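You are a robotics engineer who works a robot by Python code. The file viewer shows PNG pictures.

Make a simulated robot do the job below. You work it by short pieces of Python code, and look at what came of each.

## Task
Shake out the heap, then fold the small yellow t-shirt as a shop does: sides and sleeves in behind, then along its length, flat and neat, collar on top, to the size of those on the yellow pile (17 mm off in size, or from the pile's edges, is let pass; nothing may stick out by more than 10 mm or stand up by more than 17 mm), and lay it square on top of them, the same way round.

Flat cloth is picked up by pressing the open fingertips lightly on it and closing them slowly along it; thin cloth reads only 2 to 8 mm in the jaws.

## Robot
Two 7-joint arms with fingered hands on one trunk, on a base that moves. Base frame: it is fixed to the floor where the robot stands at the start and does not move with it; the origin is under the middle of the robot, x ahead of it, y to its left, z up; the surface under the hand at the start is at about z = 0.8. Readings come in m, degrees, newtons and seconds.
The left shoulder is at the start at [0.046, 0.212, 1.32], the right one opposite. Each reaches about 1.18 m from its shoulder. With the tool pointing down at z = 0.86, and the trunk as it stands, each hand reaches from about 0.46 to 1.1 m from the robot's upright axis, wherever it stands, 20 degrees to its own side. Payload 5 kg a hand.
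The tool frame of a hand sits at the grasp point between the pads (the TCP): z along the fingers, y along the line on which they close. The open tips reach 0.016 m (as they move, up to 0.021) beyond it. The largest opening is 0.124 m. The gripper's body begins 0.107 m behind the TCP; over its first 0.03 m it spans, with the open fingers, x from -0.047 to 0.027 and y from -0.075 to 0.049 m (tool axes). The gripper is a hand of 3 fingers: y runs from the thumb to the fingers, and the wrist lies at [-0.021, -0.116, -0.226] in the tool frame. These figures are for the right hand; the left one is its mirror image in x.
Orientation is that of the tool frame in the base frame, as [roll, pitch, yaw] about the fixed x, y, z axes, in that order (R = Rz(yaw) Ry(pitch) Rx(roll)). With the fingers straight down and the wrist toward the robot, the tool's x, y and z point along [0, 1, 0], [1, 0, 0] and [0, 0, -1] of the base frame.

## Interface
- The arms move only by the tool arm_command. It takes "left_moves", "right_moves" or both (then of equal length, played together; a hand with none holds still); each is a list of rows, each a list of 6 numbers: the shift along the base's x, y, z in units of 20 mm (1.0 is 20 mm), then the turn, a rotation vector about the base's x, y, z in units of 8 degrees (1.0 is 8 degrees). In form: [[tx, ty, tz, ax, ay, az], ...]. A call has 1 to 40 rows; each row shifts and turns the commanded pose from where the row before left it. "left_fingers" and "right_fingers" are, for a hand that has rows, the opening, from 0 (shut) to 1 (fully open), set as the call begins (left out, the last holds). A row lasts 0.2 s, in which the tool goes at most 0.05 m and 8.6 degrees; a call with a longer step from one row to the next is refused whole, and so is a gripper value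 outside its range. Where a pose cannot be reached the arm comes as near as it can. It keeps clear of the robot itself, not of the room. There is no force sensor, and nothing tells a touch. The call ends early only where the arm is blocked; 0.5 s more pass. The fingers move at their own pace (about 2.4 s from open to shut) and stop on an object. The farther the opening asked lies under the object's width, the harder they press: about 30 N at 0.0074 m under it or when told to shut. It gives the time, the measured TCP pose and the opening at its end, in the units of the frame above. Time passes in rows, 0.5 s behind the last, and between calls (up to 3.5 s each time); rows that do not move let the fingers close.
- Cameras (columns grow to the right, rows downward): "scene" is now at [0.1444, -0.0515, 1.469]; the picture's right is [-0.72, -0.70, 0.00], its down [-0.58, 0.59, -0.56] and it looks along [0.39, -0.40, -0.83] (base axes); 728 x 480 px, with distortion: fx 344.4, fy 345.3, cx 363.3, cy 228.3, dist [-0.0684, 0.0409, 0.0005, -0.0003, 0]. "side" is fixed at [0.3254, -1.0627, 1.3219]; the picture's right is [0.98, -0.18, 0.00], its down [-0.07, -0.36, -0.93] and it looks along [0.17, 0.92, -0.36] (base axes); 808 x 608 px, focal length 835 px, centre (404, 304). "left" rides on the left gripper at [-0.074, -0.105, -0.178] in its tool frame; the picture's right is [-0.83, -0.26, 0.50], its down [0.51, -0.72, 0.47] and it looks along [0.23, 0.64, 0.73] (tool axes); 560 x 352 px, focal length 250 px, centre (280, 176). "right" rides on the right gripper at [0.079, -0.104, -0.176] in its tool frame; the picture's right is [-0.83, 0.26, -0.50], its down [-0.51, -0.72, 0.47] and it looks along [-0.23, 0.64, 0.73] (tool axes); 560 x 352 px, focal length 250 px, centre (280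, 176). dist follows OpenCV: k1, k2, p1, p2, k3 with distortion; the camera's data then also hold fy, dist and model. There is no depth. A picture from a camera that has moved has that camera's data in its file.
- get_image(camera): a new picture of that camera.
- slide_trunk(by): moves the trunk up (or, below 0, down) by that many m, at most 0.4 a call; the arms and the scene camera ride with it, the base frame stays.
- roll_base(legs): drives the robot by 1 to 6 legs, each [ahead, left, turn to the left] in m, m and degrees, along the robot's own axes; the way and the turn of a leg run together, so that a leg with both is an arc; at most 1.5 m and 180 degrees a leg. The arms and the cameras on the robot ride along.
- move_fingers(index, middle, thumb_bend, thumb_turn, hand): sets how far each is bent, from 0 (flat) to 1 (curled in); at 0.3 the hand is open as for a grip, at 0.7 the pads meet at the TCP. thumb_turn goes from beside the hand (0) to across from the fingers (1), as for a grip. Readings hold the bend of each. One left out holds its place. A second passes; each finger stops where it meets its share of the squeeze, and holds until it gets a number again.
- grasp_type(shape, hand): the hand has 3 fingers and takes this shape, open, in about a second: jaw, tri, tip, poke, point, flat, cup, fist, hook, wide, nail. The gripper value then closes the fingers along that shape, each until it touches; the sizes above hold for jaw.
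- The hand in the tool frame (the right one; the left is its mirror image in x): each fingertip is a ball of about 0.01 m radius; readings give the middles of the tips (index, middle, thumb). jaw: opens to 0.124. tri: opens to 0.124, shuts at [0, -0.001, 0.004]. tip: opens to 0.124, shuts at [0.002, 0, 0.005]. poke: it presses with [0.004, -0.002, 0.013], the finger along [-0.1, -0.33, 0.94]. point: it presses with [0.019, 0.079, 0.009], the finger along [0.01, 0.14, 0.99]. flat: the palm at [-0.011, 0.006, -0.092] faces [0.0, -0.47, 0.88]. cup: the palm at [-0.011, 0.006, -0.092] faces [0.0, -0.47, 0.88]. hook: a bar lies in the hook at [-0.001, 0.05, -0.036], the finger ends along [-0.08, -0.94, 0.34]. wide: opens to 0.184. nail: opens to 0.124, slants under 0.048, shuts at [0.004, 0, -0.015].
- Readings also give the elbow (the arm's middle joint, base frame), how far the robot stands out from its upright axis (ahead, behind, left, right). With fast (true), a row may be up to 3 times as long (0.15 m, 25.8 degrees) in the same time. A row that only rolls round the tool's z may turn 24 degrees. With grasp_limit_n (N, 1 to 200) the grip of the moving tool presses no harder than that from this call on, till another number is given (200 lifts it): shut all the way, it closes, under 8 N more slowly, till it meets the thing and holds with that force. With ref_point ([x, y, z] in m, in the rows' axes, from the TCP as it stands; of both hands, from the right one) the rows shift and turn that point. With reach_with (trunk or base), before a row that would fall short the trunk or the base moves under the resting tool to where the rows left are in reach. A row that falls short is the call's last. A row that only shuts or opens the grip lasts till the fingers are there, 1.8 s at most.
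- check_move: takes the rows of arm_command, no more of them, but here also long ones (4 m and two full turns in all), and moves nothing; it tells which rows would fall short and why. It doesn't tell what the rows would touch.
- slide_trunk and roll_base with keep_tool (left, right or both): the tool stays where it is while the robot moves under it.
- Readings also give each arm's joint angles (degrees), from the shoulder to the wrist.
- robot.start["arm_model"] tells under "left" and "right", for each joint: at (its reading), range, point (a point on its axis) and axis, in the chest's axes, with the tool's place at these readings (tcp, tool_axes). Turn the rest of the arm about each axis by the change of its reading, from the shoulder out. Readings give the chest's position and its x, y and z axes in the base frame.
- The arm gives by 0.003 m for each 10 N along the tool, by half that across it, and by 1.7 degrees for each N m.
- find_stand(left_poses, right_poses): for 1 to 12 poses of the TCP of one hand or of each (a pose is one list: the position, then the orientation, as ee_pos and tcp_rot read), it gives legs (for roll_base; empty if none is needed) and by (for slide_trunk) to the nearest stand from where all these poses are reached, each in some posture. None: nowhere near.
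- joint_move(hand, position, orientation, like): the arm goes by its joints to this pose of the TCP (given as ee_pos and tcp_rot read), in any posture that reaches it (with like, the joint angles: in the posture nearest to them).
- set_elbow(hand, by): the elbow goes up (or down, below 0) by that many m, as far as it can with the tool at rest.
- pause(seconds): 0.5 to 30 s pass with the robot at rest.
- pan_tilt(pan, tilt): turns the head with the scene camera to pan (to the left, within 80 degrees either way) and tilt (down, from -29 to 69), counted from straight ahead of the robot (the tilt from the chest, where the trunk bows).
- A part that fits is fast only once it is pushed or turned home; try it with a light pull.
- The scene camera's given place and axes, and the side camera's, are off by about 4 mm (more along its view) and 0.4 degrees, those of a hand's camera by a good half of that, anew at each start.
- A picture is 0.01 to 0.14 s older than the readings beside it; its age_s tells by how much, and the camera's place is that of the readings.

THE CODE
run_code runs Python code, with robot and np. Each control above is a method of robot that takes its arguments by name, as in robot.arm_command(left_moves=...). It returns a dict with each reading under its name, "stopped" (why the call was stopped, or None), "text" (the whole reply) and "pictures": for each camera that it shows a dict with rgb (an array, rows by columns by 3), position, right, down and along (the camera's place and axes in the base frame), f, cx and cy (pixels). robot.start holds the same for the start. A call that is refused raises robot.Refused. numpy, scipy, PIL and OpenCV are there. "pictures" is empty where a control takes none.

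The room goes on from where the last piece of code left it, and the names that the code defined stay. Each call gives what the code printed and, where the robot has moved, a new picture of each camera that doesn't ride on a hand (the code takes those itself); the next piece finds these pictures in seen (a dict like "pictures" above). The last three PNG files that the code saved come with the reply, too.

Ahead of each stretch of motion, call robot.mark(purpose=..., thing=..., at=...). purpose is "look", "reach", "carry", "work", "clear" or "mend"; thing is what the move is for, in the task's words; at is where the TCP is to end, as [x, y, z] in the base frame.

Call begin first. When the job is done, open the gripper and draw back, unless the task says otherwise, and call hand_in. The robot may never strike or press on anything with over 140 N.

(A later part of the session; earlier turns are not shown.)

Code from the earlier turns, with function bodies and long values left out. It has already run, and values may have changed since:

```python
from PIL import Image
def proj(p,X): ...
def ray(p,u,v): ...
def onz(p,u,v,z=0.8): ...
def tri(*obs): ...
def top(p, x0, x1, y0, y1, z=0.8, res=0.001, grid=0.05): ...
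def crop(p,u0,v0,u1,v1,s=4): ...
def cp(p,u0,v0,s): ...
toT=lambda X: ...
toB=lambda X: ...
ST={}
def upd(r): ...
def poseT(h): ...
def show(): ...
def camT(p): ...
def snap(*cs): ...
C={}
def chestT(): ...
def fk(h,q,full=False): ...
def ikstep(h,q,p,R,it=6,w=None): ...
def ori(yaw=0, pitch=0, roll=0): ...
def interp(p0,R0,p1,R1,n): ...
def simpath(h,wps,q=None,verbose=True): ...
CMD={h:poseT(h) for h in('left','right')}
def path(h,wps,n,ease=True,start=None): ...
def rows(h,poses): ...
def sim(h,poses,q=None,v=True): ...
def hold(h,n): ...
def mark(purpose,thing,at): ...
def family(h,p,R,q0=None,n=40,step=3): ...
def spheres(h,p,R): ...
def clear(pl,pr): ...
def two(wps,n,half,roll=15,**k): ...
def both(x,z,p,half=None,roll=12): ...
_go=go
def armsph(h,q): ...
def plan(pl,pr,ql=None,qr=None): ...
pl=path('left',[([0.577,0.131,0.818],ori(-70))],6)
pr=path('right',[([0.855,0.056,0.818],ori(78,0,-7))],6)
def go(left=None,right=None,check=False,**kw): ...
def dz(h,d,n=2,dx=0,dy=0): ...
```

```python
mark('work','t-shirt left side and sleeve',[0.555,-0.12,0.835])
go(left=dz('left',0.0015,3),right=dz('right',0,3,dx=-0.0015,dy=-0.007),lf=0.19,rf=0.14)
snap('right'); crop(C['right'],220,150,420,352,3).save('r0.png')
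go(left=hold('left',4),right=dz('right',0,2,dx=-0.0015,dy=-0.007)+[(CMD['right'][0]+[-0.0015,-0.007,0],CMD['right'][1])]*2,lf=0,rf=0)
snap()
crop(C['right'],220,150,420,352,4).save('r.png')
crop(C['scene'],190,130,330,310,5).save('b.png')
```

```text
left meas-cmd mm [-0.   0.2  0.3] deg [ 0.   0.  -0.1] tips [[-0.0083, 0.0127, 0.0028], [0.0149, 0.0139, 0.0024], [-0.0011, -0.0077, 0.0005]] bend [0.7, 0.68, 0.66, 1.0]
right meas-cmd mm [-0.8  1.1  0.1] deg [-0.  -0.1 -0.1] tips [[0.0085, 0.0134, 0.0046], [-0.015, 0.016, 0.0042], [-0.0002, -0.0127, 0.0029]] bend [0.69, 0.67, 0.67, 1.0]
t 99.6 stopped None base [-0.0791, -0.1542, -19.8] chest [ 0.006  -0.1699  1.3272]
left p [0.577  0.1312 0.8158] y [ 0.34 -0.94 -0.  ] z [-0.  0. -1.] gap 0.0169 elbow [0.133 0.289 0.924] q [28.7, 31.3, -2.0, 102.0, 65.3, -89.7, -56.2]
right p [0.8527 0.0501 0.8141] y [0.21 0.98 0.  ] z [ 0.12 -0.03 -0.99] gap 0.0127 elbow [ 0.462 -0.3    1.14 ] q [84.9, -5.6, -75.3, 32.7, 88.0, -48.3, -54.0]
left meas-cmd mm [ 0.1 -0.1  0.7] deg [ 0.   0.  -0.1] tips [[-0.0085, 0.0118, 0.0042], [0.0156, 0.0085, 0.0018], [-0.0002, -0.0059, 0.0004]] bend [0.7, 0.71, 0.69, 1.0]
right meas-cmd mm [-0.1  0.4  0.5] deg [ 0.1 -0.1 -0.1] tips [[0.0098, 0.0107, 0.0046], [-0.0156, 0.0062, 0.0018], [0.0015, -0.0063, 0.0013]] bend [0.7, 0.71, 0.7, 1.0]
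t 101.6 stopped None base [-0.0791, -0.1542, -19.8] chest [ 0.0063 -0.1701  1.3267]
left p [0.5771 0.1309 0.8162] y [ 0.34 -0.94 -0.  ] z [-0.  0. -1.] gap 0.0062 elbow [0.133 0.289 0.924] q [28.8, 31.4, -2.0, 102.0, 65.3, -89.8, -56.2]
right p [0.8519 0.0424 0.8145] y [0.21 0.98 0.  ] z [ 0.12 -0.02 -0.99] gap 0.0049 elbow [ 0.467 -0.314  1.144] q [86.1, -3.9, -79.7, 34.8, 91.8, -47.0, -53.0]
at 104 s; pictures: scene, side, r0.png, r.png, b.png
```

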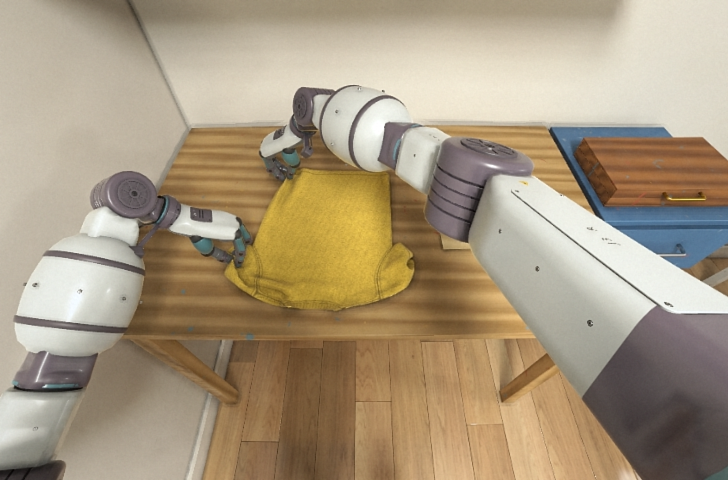

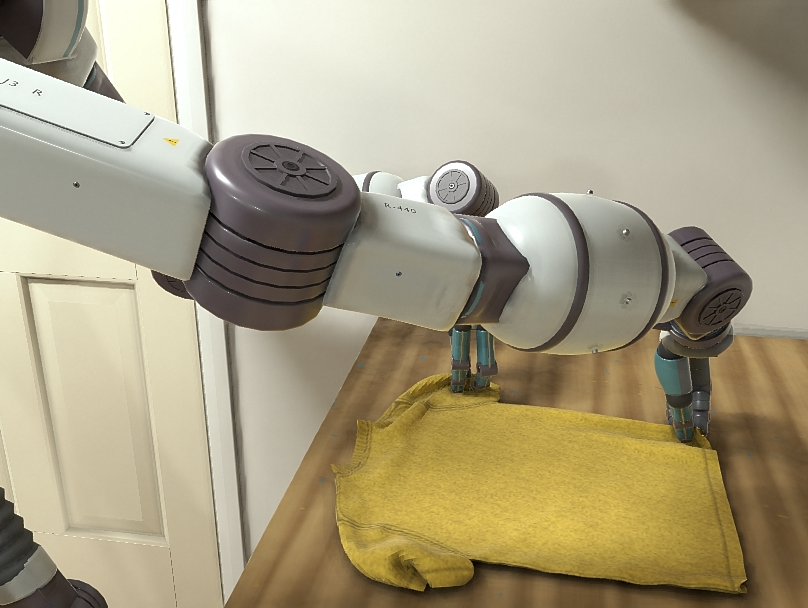

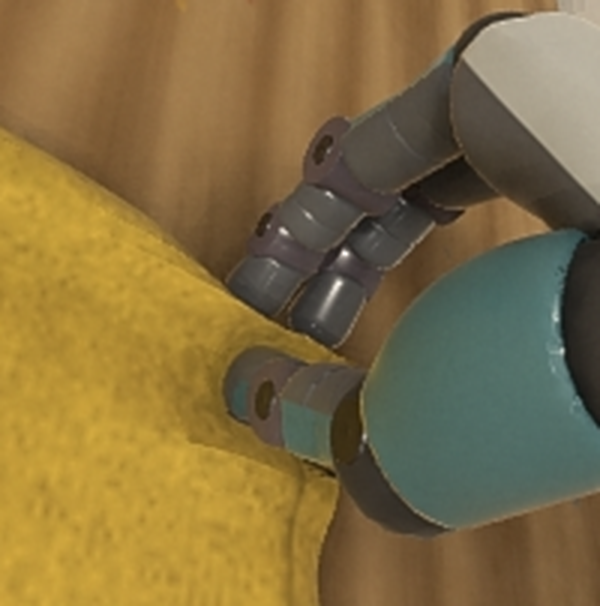

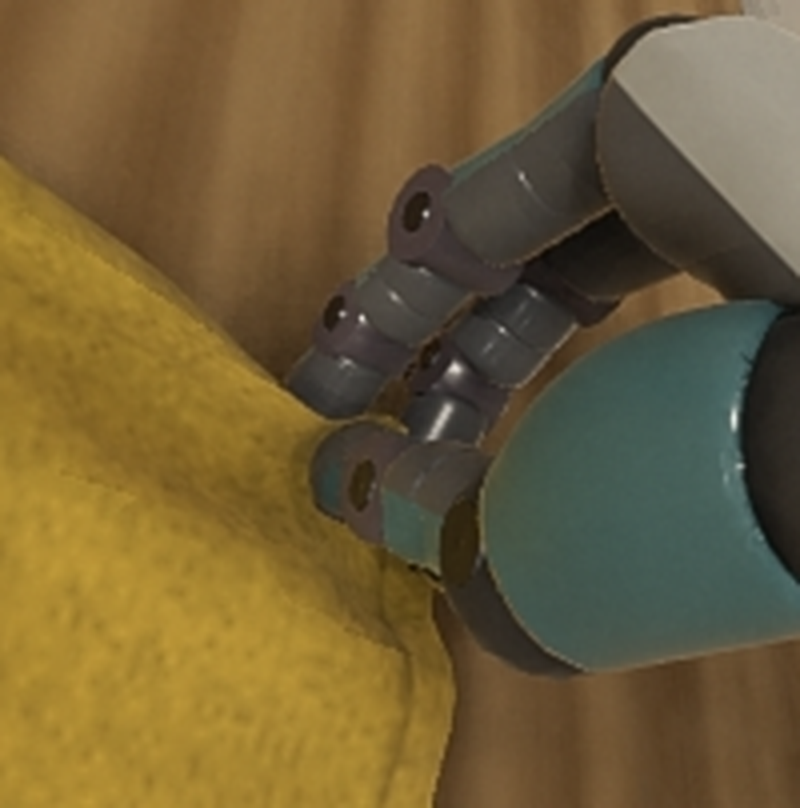

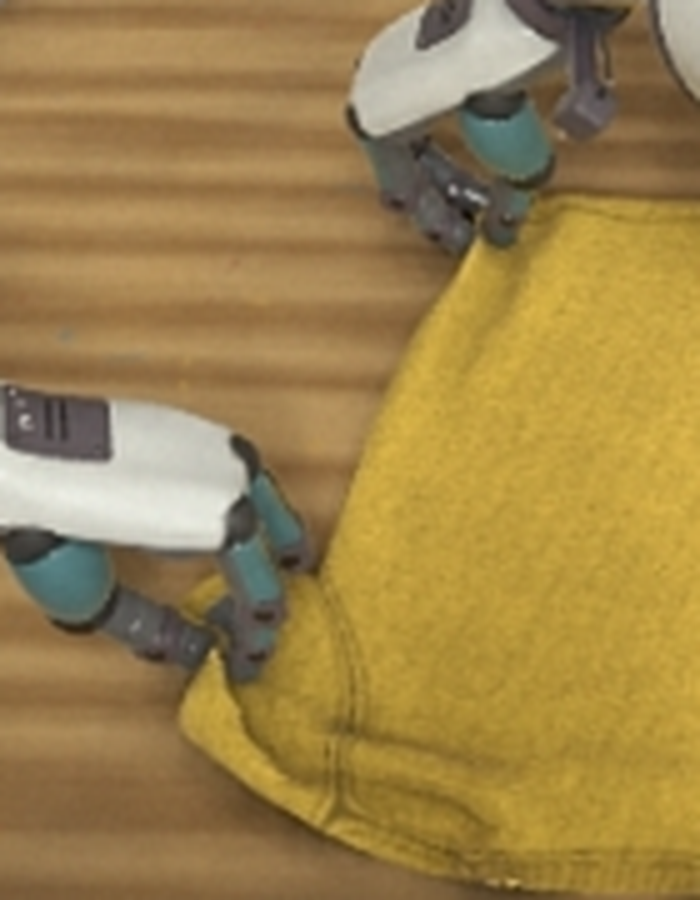

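```python
top(C['scene'],0.44,0.92,-0.34,0.2,res=0.0005,z=0.805).save('t1.png')
top(C['side'],0.44,0.92,-0.34,0.2,res=0.0005,z=0.803).save('t3.png')
```

```text
at 104 s; pictures: t1.png, t3.png
```

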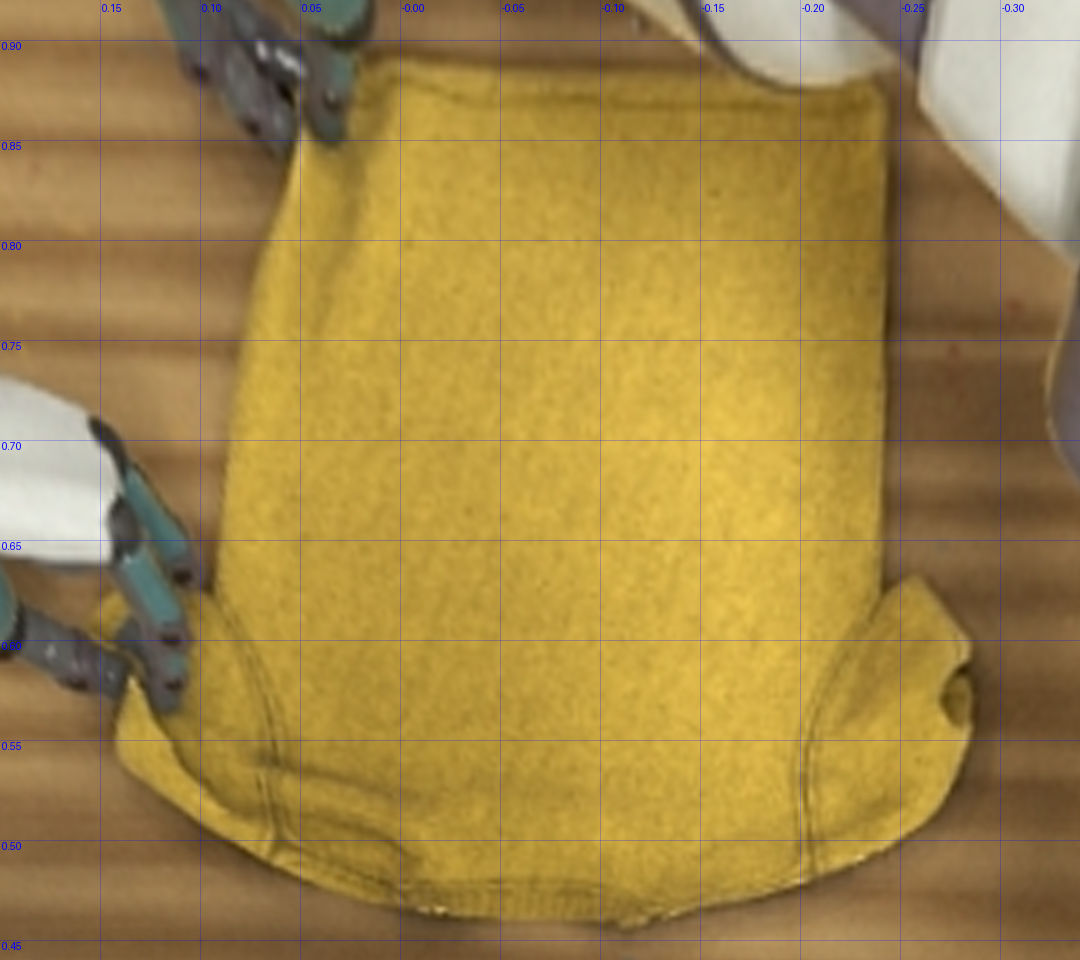

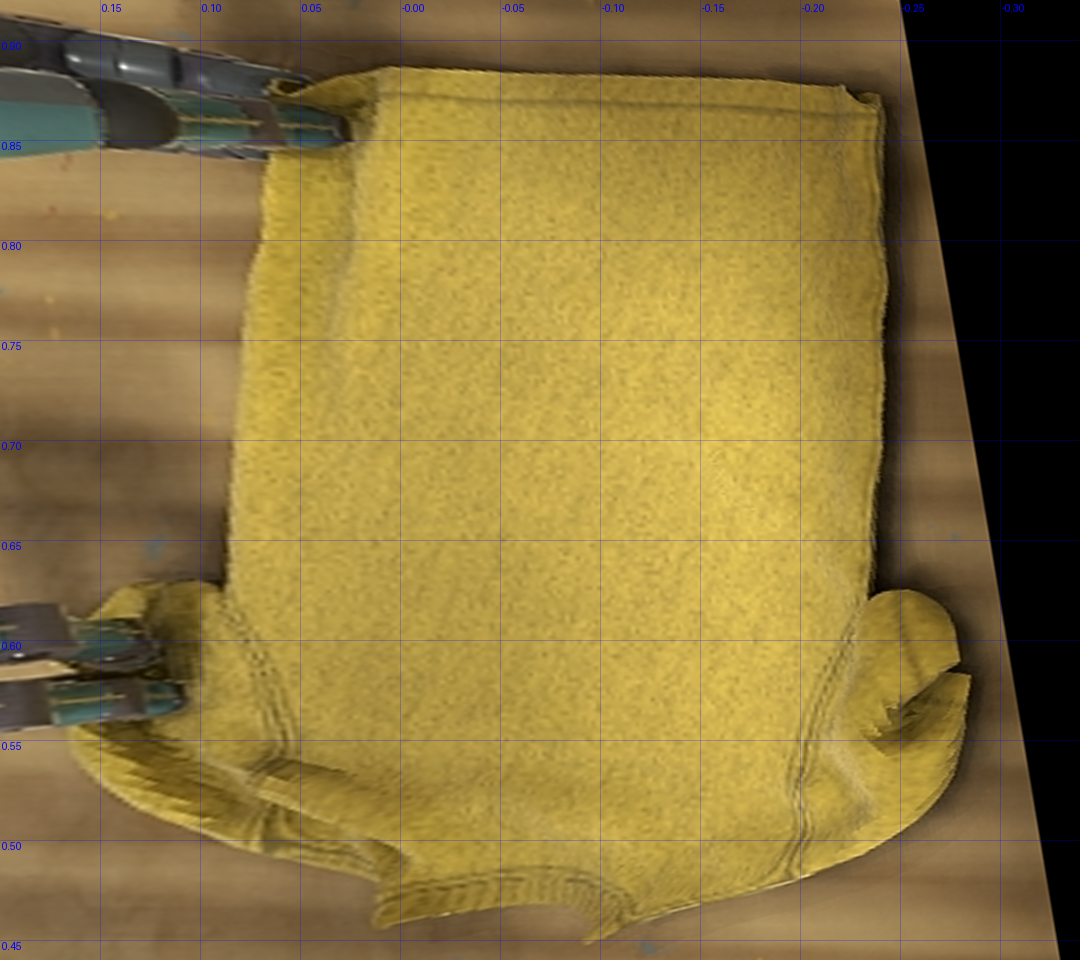

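```python
pl=path('left',[([0.575,0.115,0.862],ori(-74,0)),([0.575,0.06,0.905],ori(-82,-3)),([0.577,0.0,0.912],ori(-90,-6)),([0.58,-0.06,0.885],ori(-95,-10))],16)
pr=path('right',[([0.852,0.038,0.832],ori(80,3,-7)),([0.852,0.022,0.850],ori(82,10,-7)),([0.852,0.003,0.856],ori(84,18,-7)),([0.852,-0.014,0.852],ori(86,26,-7))],16)
plan(pl,pr); go(left=pl,right=pr,check=True)
go(left=pl,right=pr)
snap()
top(C['scene'],0.44,0.92,-0.34,0.2,res=0.0005,z=0.81).save('t1.png')
Image.fromarray(C['right']['rgb']).resize((1120,704),Image.LANCZOS).save('r.png')
```

```text
arm-arm 0.118  maxY 0.359 elbowY 0.294 table 0.098 under shelf z 1.15 err 0.0000 q6 -104 
   ql [  46.   23.  -25.  106.   60. -104.  -53.] qr [ 77.   7. -60.  43. 112. -51. -84.] elbows [0.26 0.22 0.94] [ 0.44 -0.41  1.08]
sim left err 0.000 elbow [0.261 0.216 0.941] maxY 0.294 minZ 0.926 q [  46.   23.  -25.  106.   60. -104.  -53.] q6min -104
  max step 0.020 m 2.7 deg
sim right err 0.000 elbow [ 0.441 -0.411  1.082] maxY -0.319 minZ 1.082 q [ 77.   7. -60.  43. 112. -51. -84.] q6min -51
  max step 0.007 m 2.2 deg
every row is in reach
left fingertips at the last pose, as now bent (base frame): [[0.512, -0.255, 0.878], [0.538, -0.266, 0.879], [0.529, -0.249, 0.884]]
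right fingertips at the last pose, as now bent (base frame): [[0.791, -0.288, 0.85], [0.814, -0.302, 0.853], [0.795, -0.305, 0.848]]
Traceback (most recent call last):
  File "code40", line 5, in <module>
    go(left=pl,right=pr)
    ~~^^^^^^^^^^^^^^^^^^
  File "code36", line 7, in go
    assert m<max(0.285,m0+0.003), 'left elbow would reach Y=%.3f'%m
           ^^^^^^^^^^^^^^^^^^^^^
AssertionError: left elbow would reach Y=0.294
at 104 s; pictures: scene, side
```

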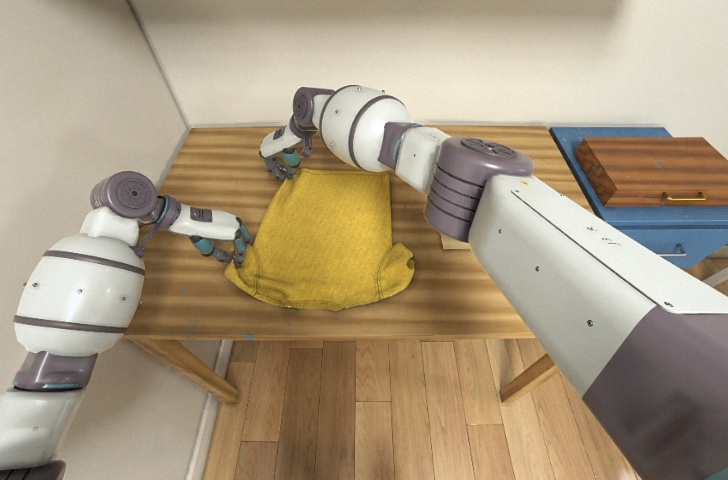

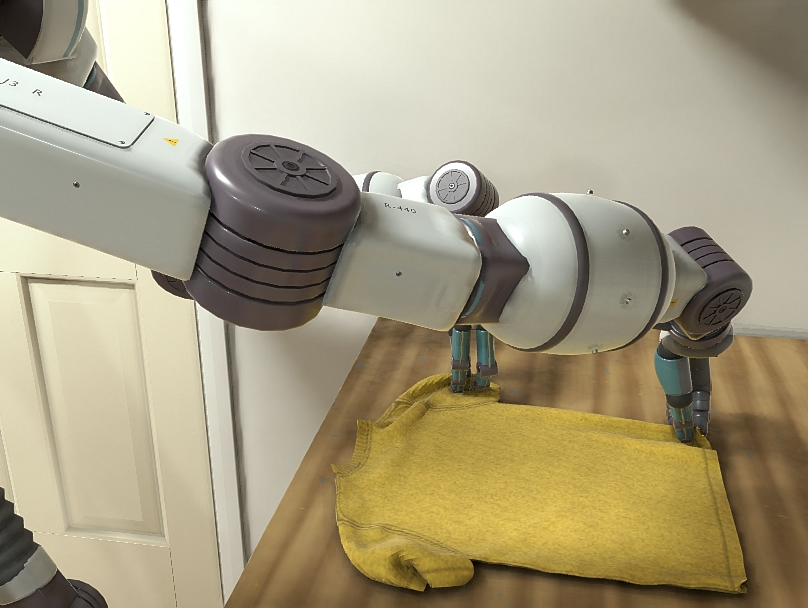

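```python
pl=path('left',[([0.576,0.113,0.862],ori(-70,-2)),([0.576,0.06,0.905],ori(-74,-4)),([0.577,0.0,0.912],ori(-82,-6)),([0.58,-0.06,0.885],ori(-90,-10))],16)
plan(pl,pr)
go(left=pl,right=pr)
snap()
top(C['scene'],0.44,0.92,-0.34,0.2,res=0.0005,z=0.81).save('t1.png')
Image.fromarray(C['right']['rgb']).resize((1120,704),Image.LANCZOS).save('r.png')
```

```text
arm-arm 0.116  maxY 0.357 elbowY 0.292 table 0.098 under shelf z 1.15 err 0.0000 q6 -103 
   ql [  45.   23.  -24.  107.   58. -103.  -49.] qr [ 77.   7. -60.  43. 112. -51. -84.] elbows [0.26 0.21 0.94] [ 0.44 -0.41  1.08]
left meas-cmd mm [ 1.1  0.8 -0.2] deg [-0.2 -0.  -0. ] tips [[-0.0099, 0.0072, 0.006], [0.0142, 0.0108, 0.0065], [0.0043, -0.0029, 0.0016]] bend [0.7, 0.69, 0.72, 1.0]
right meas-cmd mm [0.1 0.7 0.1] deg [ 0.2  0.2 -0.2] tips [[0.0094, 0.0084, 0.0053], [-0.0142, 0.0062, 0.0046], [-0.0008, -0.0069, 0.0031]] bend [0.7, 0.71, 0.7, 1.0]
t 107.6 stopped None base [-0.0791, -0.1542, -19.8] chest [ 0.0071 -0.1703  1.3259]
left p [ 0.5811 -0.0592  0.8848] y [ 0.   -0.99 -0.17] z [ 0.    0.17 -0.99] gap 0.0 elbow [0.26  0.235 0.948] q [46.7, 25.7, -27.1, 106.6, 60.9, -100.0, -47.0]
right p [ 0.8521 -0.0133  0.8521] y [0.07 0.9  0.44] z [ 0.15  0.43 -0.89] gap 0.0 elbow [ 0.444 -0.415  1.087] q [77.6, 7.8, -62.3, 43.8, 114.6, -49.7, -84.0]
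at 108 s; pictures: scene, side, t1.png, r.png
```

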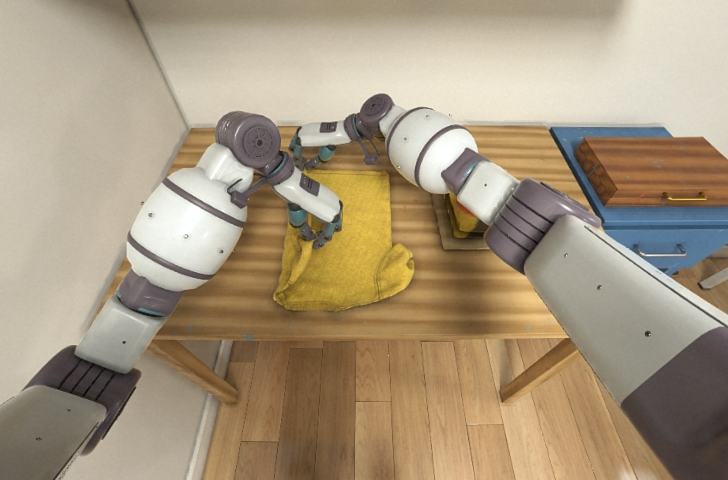

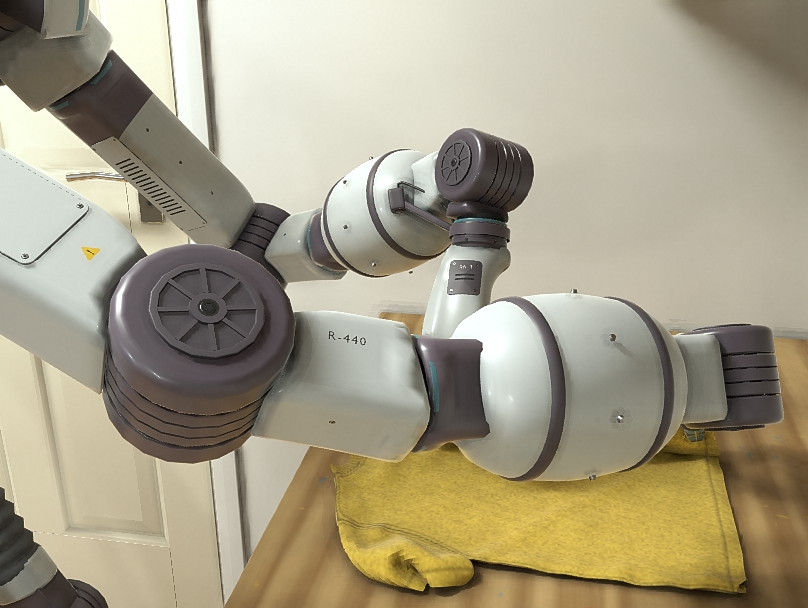

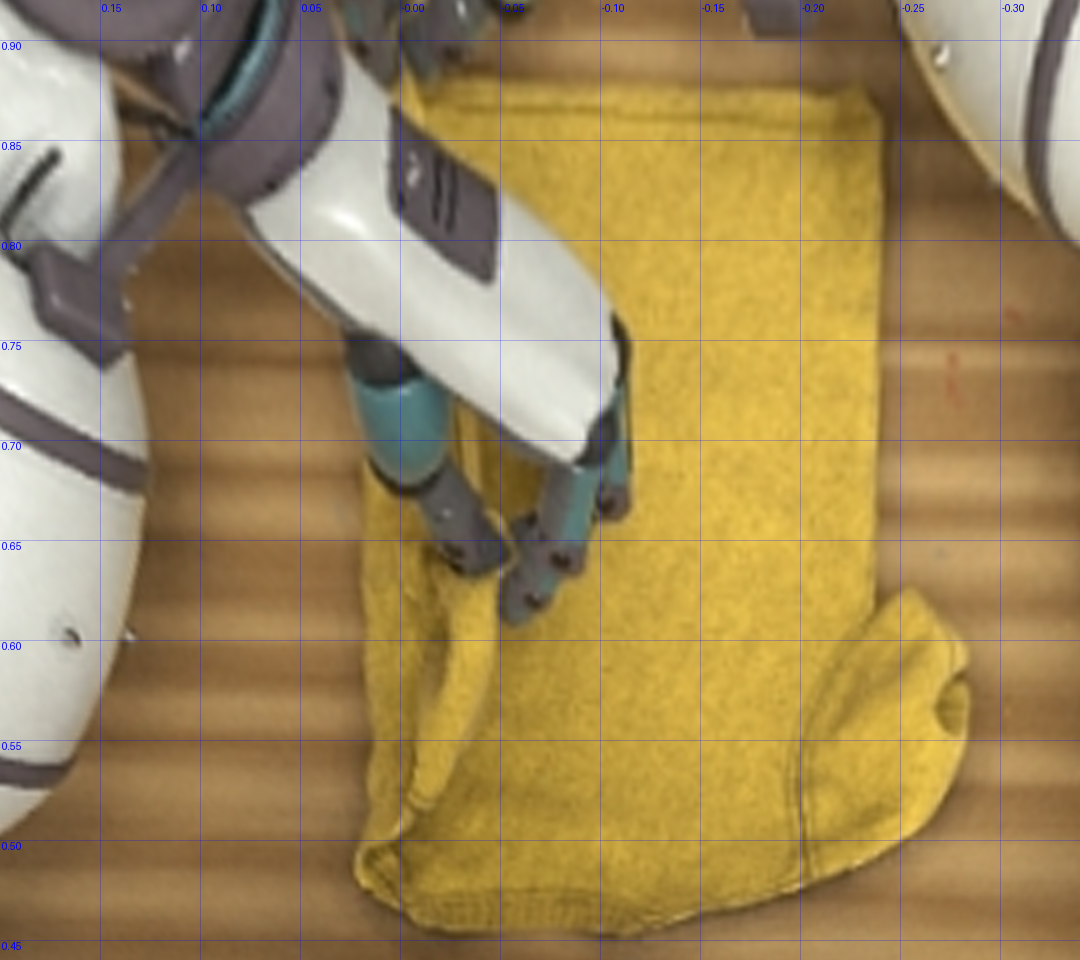

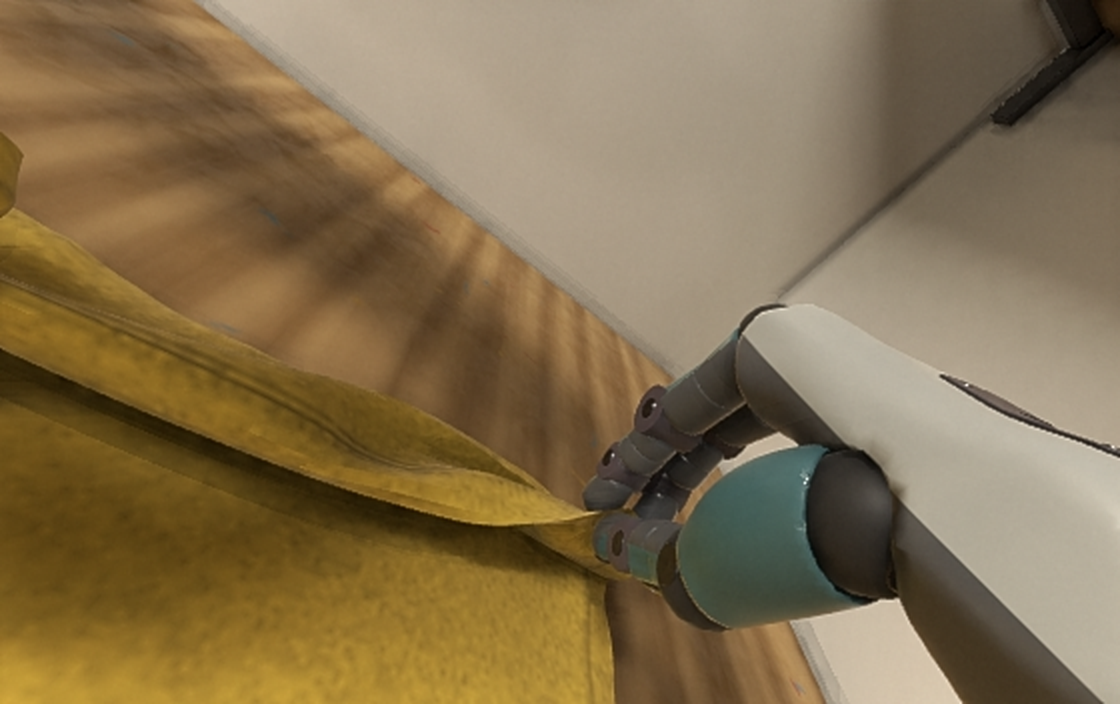

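```python
pl=path('left',[([0.58,-0.085,0.858],ori(-92,-14)),([0.58,-0.097,0.832],ori(-92,-18))],7)
pr=path('right',[([0.852,-0.021,0.845],ori(87,32,-7)),([0.852,-0.026,0.834],ori(88,36,-7))],7)
plan(pl,pr)
go(left=pl,right=pr)
snap()
top(C['scene'],0.44,0.92,-0.34,0.2,res=0.0005,z=0.81).save('t1.png')
Image.fromarray(C['right']['rgb']).resize((1120,704),Image.LANCZOS).save('r.png')
Image.fromarray(C['left']['rgb']).resize((1120,704),Image.LANCZOS).save('l.png')
```

```text
arm-arm 0.095  maxY 0.295 elbowY 0.230 table 0.079 under shelf z 1.10 err 0.0000 q6 -100 
   ql [  48.   22.  -36.  103.   52. -100.  -47.] qr [  75.    5.  -54.   34.  123.  -58. -100.] elbows [0.27 0.2  0.94] [ 0.43 -0.39  1.07]
left meas-cmd mm [-0.1  0.1 -0.7] deg [ 0.   0.1 -0.1] tips [[-0.0099, 0.0072, 0.006], [0.0142, 0.0108, 0.0065], [0.0043, -0.0029, 0.0016]] bend [0.7, 0.69, 0.72, 1.0]
right meas-cmd mm [-0.5 -0.  -0.4] deg [-0.3 -0.   0.1] tips [[0.0094, 0.0084, 0.0053], [-0.0142, 0.0062, 0.0046], [-0.0008, -0.0069, 0.0031]] bend [0.7, 0.71, 0.7, 1.0]
t 110.8 stopped None base [-0.0791, -0.1542, -19.8] chest [ 0.0065 -0.1699  1.3264]
left p [ 0.5799 -0.0969  0.8313] y [-0.04 -0.95 -0.31] z [ 0.01  0.31 -0.95] gap 0.0 elbow [0.273 0.202 0.941] q [48.0, 22.0, -35.5, 102.4, 51.5, -99.7, -46.9]
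right p [ 0.8515 -0.026   0.8336] y [0.03 0.81 0.58] z [ 0.14  0.57 -0.81] gap 0.0 elbow [ 0.434 -0.391  1.069] q [74.4, 4.6, -53.1, 33.4, 122.3, -57.9, -100.0]
at 112 s; pictures: scene, side, t1.png, r.png, l.png
```

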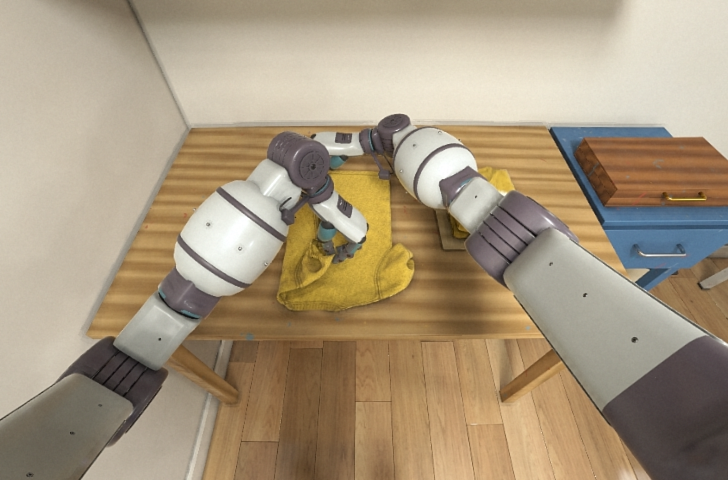

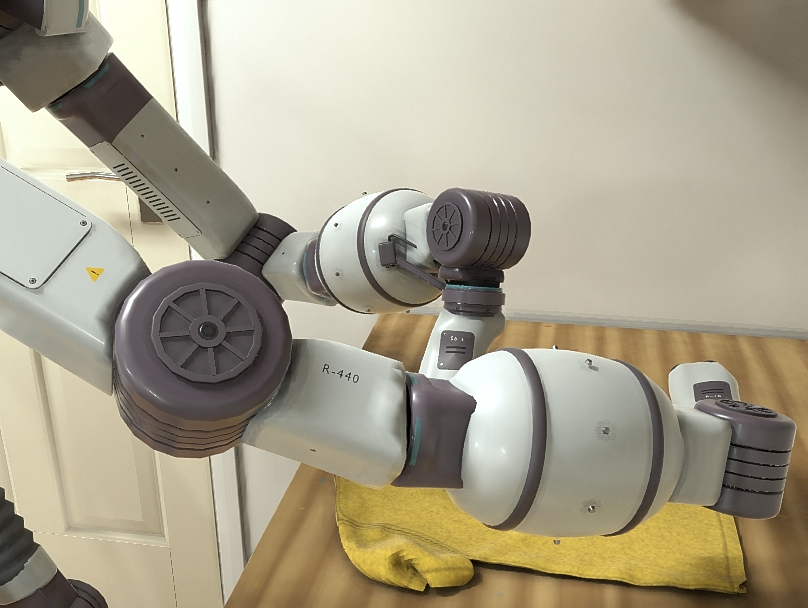

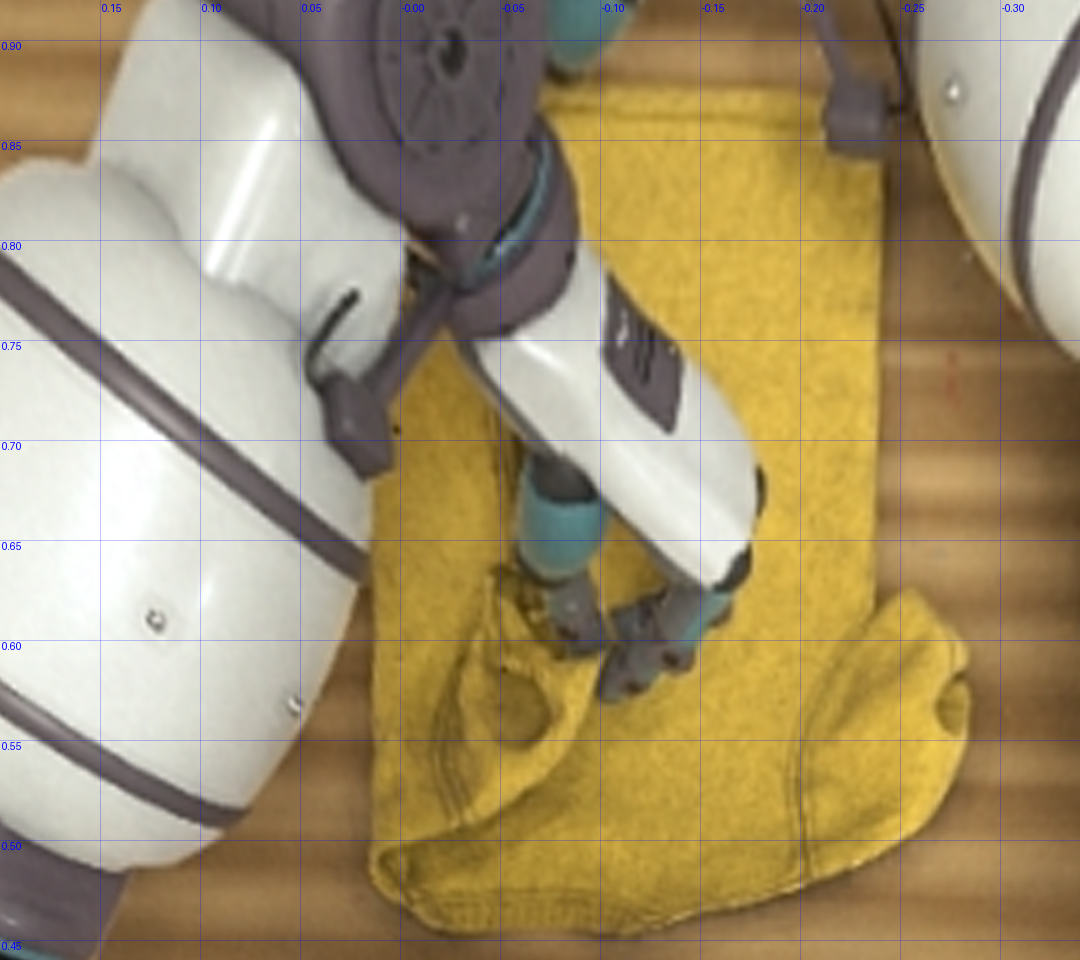

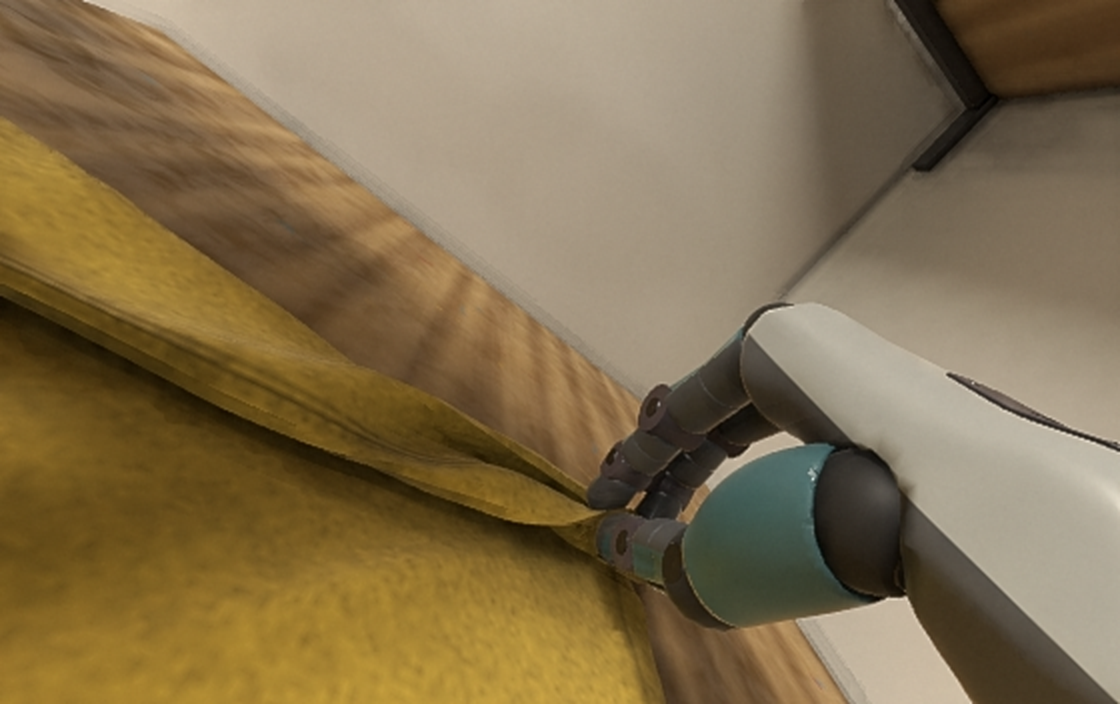

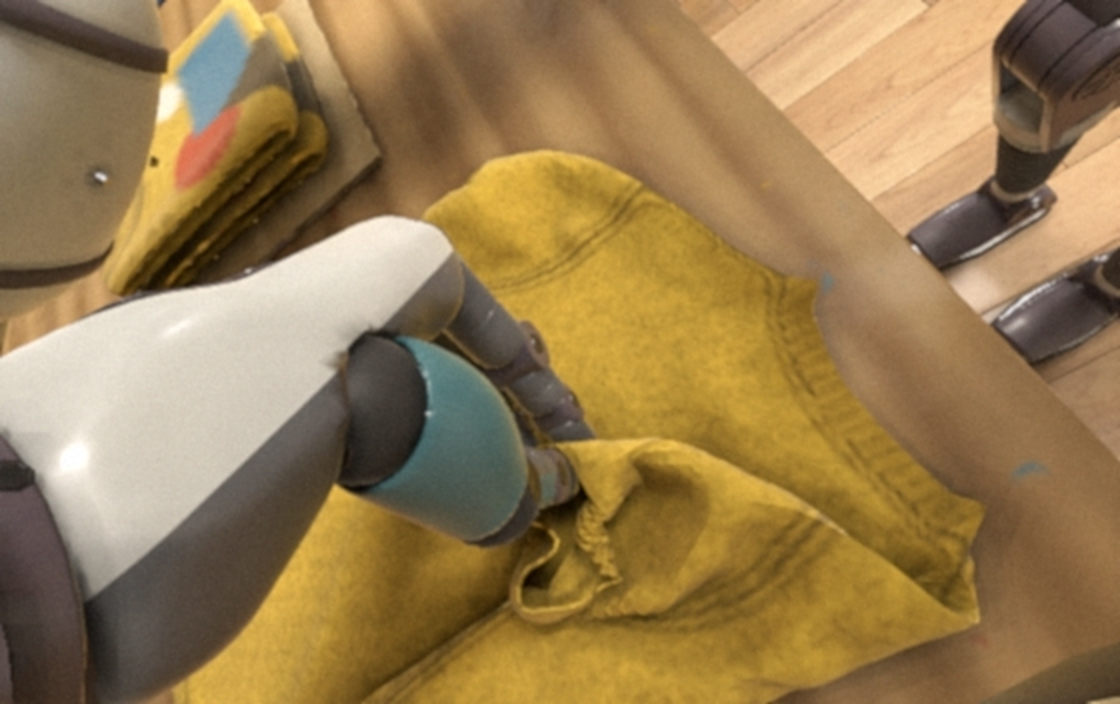

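```python
mark('clear','t-shirt left side',[0.62,-0.1,0.93])
go(left=dz('left',0.002,2),right=dz('right',0.003,2),lf=0.22,rf=0.2)
pl=path('left',[([0.575,-0.125,0.837],ori(-92,-16)),([0.57,-0.15,0.855],ori(-92,-12)),([0.57,-0.15,0.885],ori(-90,-5))],8)
pr=path('right',[([0.852,-0.05,0.842],ori(88,34,-7)),([0.848,-0.085,0.865],ori(88,28,-7)),([0.84,-0.11,0.90],ori(85,18,-7))],8)
plan(pl,pr)
go(left=pl,right=pr)
snap()
top(C['scene'],0.44,0.92,-0.34,0.2,res=0.0005,z=0.81).save('t1.png')
Image.fromarray(C['right']['rgb']).resize((1120,704),Image.LANCZOS).save('r.png')
Image.fromarray(C['left']['rgb']).resize((1120,704),Image.LANCZOS).save('l.png')
```

```text
left meas-cmd mm [ 0.5  0.2 -0.5] deg [ 0.2  0.1 -0.1] tips [[-0.007, 0.0243, 0.0049], [0.0151, 0.0245, 0.004], [0.0001, -0.0258, 0.0039]] bend [0.61, 0.61, 0.6, 1.0]
right meas-cmd mm [-0.1 -0.2 -1.3] deg [-0.3 -0.   0.1] tips [[0.0091, 0.0216, 0.005], [-0.0148, 0.0219, 0.0044], [-0.0001, -0.0226, 0.0046]] bend [0.62, 0.62, 0.63, 1.0]
t 112.4 stopped None base [-0.0791, -0.1542, -19.8] chest [ 0.0067 -0.17    1.3264]
left p [ 0.5805 -0.0968  0.8335] y [-0.04 -0.95 -0.31] z [ 0.01  0.31 -0.95] gap 0.0268 elbow [0.274 0.202 0.942] q [48.2, 22.0, -35.6, 102.5, 51.5, -100.0, -46.8]
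right p [ 0.8519 -0.0262  0.8357] y [0.03 0.81 0.58] z [ 0.14  0.57 -0.81] gap 0.0221 elbow [ 0.435 -0.392  1.069] q [74.5, 4.6, -53.0, 33.7, 122.2, -57.9, -99.7]
arm-arm 0.098  maxY 0.263 elbowY 0.198 table 0.084 under shelf z 1.17 err 0.0000 q6 -100 
   ql [ 46.  19. -30. 107.  58. -98. -43.] qr [ 81.  20. -67.  60. 108. -51. -69.] elbows [0.27 0.18 0.93] [ 0.44 -0.52  1.12]
left meas-cmd mm [-0.4  0.9 -0.8] deg [-0.1 -0.1  0.1] tips [[-0.0085, 0.0234, 0.0047], [0.0151, 0.023, 0.0042], [-0.0008, -0.0251, 0.0032]] bend [0.62, 0.61, 0.61, 1.0]
right meas-cmd mm [-0.6 -0.2 -1.4] deg [-0.2  0.2  0.1] tips [[0.0083, 0.0219, 0.0055], [-0.015, 0.0229, 0.0046], [0.0002, -0.0231, 0.0035]] bend [0.62, 0.62, 0.62, 1.0]
t 114.8 stopped None base [-0.0792, -0.1541, -19.8] chest [ 0.0066 -0.1696  1.3261]
left p [ 0.5696 -0.1491  0.8842] y [ 0.   -1.   -0.09] z [ 0.    0.09 -1.  ] gap 0.0291 elbow [0.266 0.181 0.929] q [46.3, 19.0, -29.8, 106.8, 58.2, -97.2, -43.3]
right p [ 0.8394 -0.1102  0.8986] y [0.08 0.95 0.31] z [ 0.14  0.29 -0.95] gap 0.026 elbow [ 0.44  -0.517  1.12 ] q [81.2, 20.3, -67.8, 59.8, 108.4, -51.0, -69.5]
at 115 s; pictures: scene, side, t1.png, r.png, l.png
```

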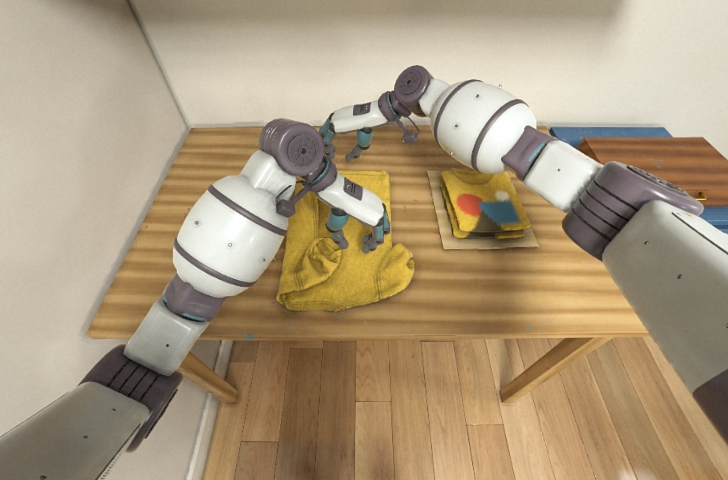

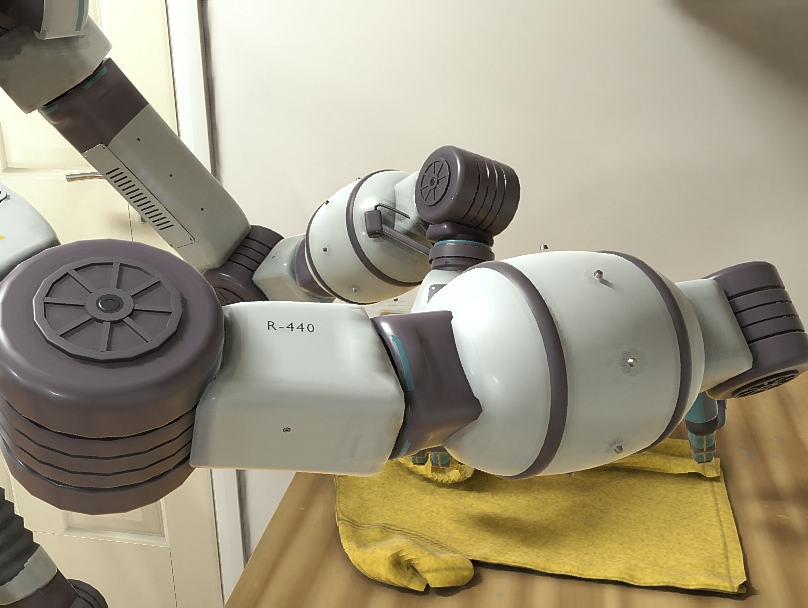

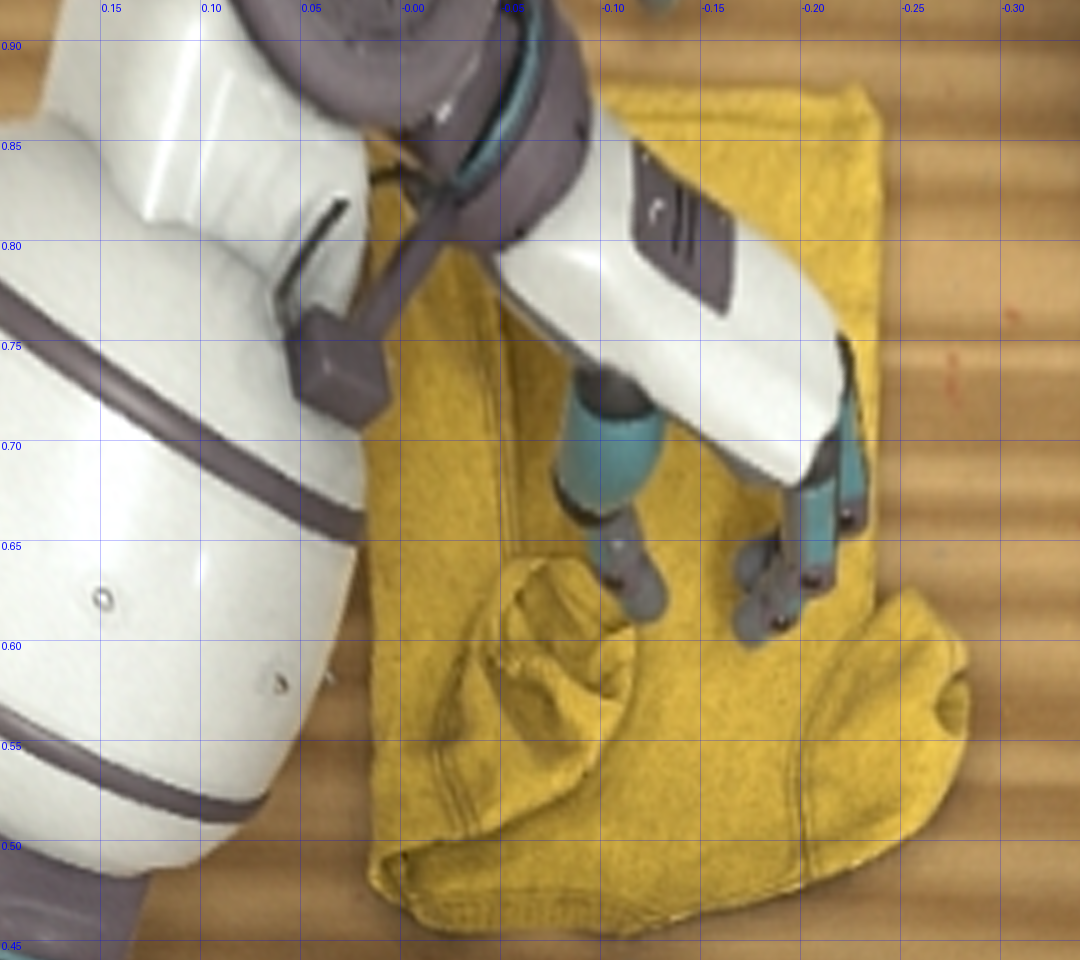

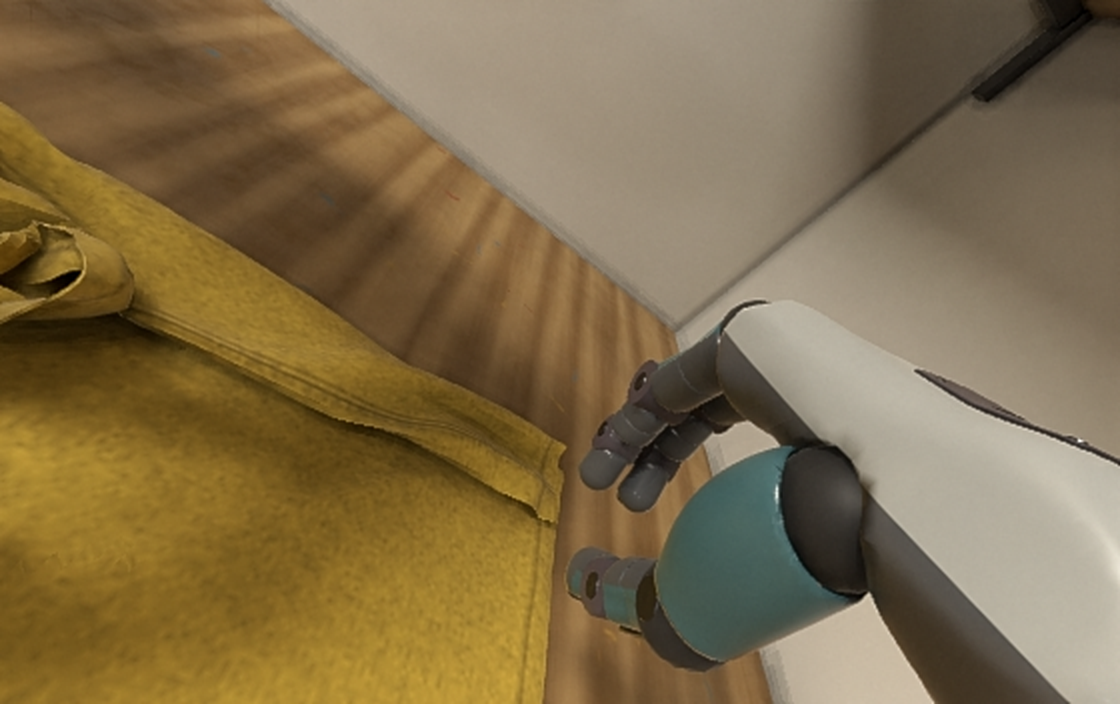

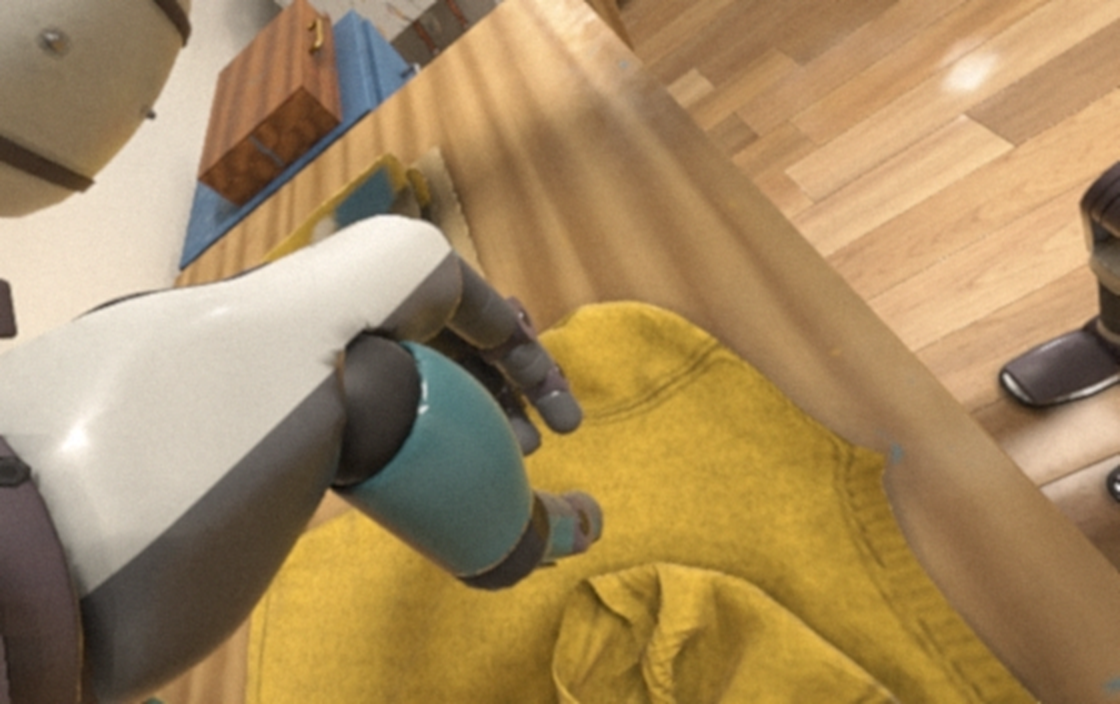

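```python
top(C['right'],0.60,0.92,-0.16,0.08,res=0.0004,z=0.81,grid=0.02).save('t1.png')
A=crop(C['scene'],272,220,362,315,8); B=crop(C['left'],260,260,440,352,5); Cc=crop(C['right'],0,70,100,180,5)
W=Image.new('RGB',(1620,1010)); W.paste(A,(0,0)); W.paste(B,(720,0)); W.paste(Cc,(720,460)); W.save('a.png')
```

```text
at 115 s; pictures: t1.png, a.png
```

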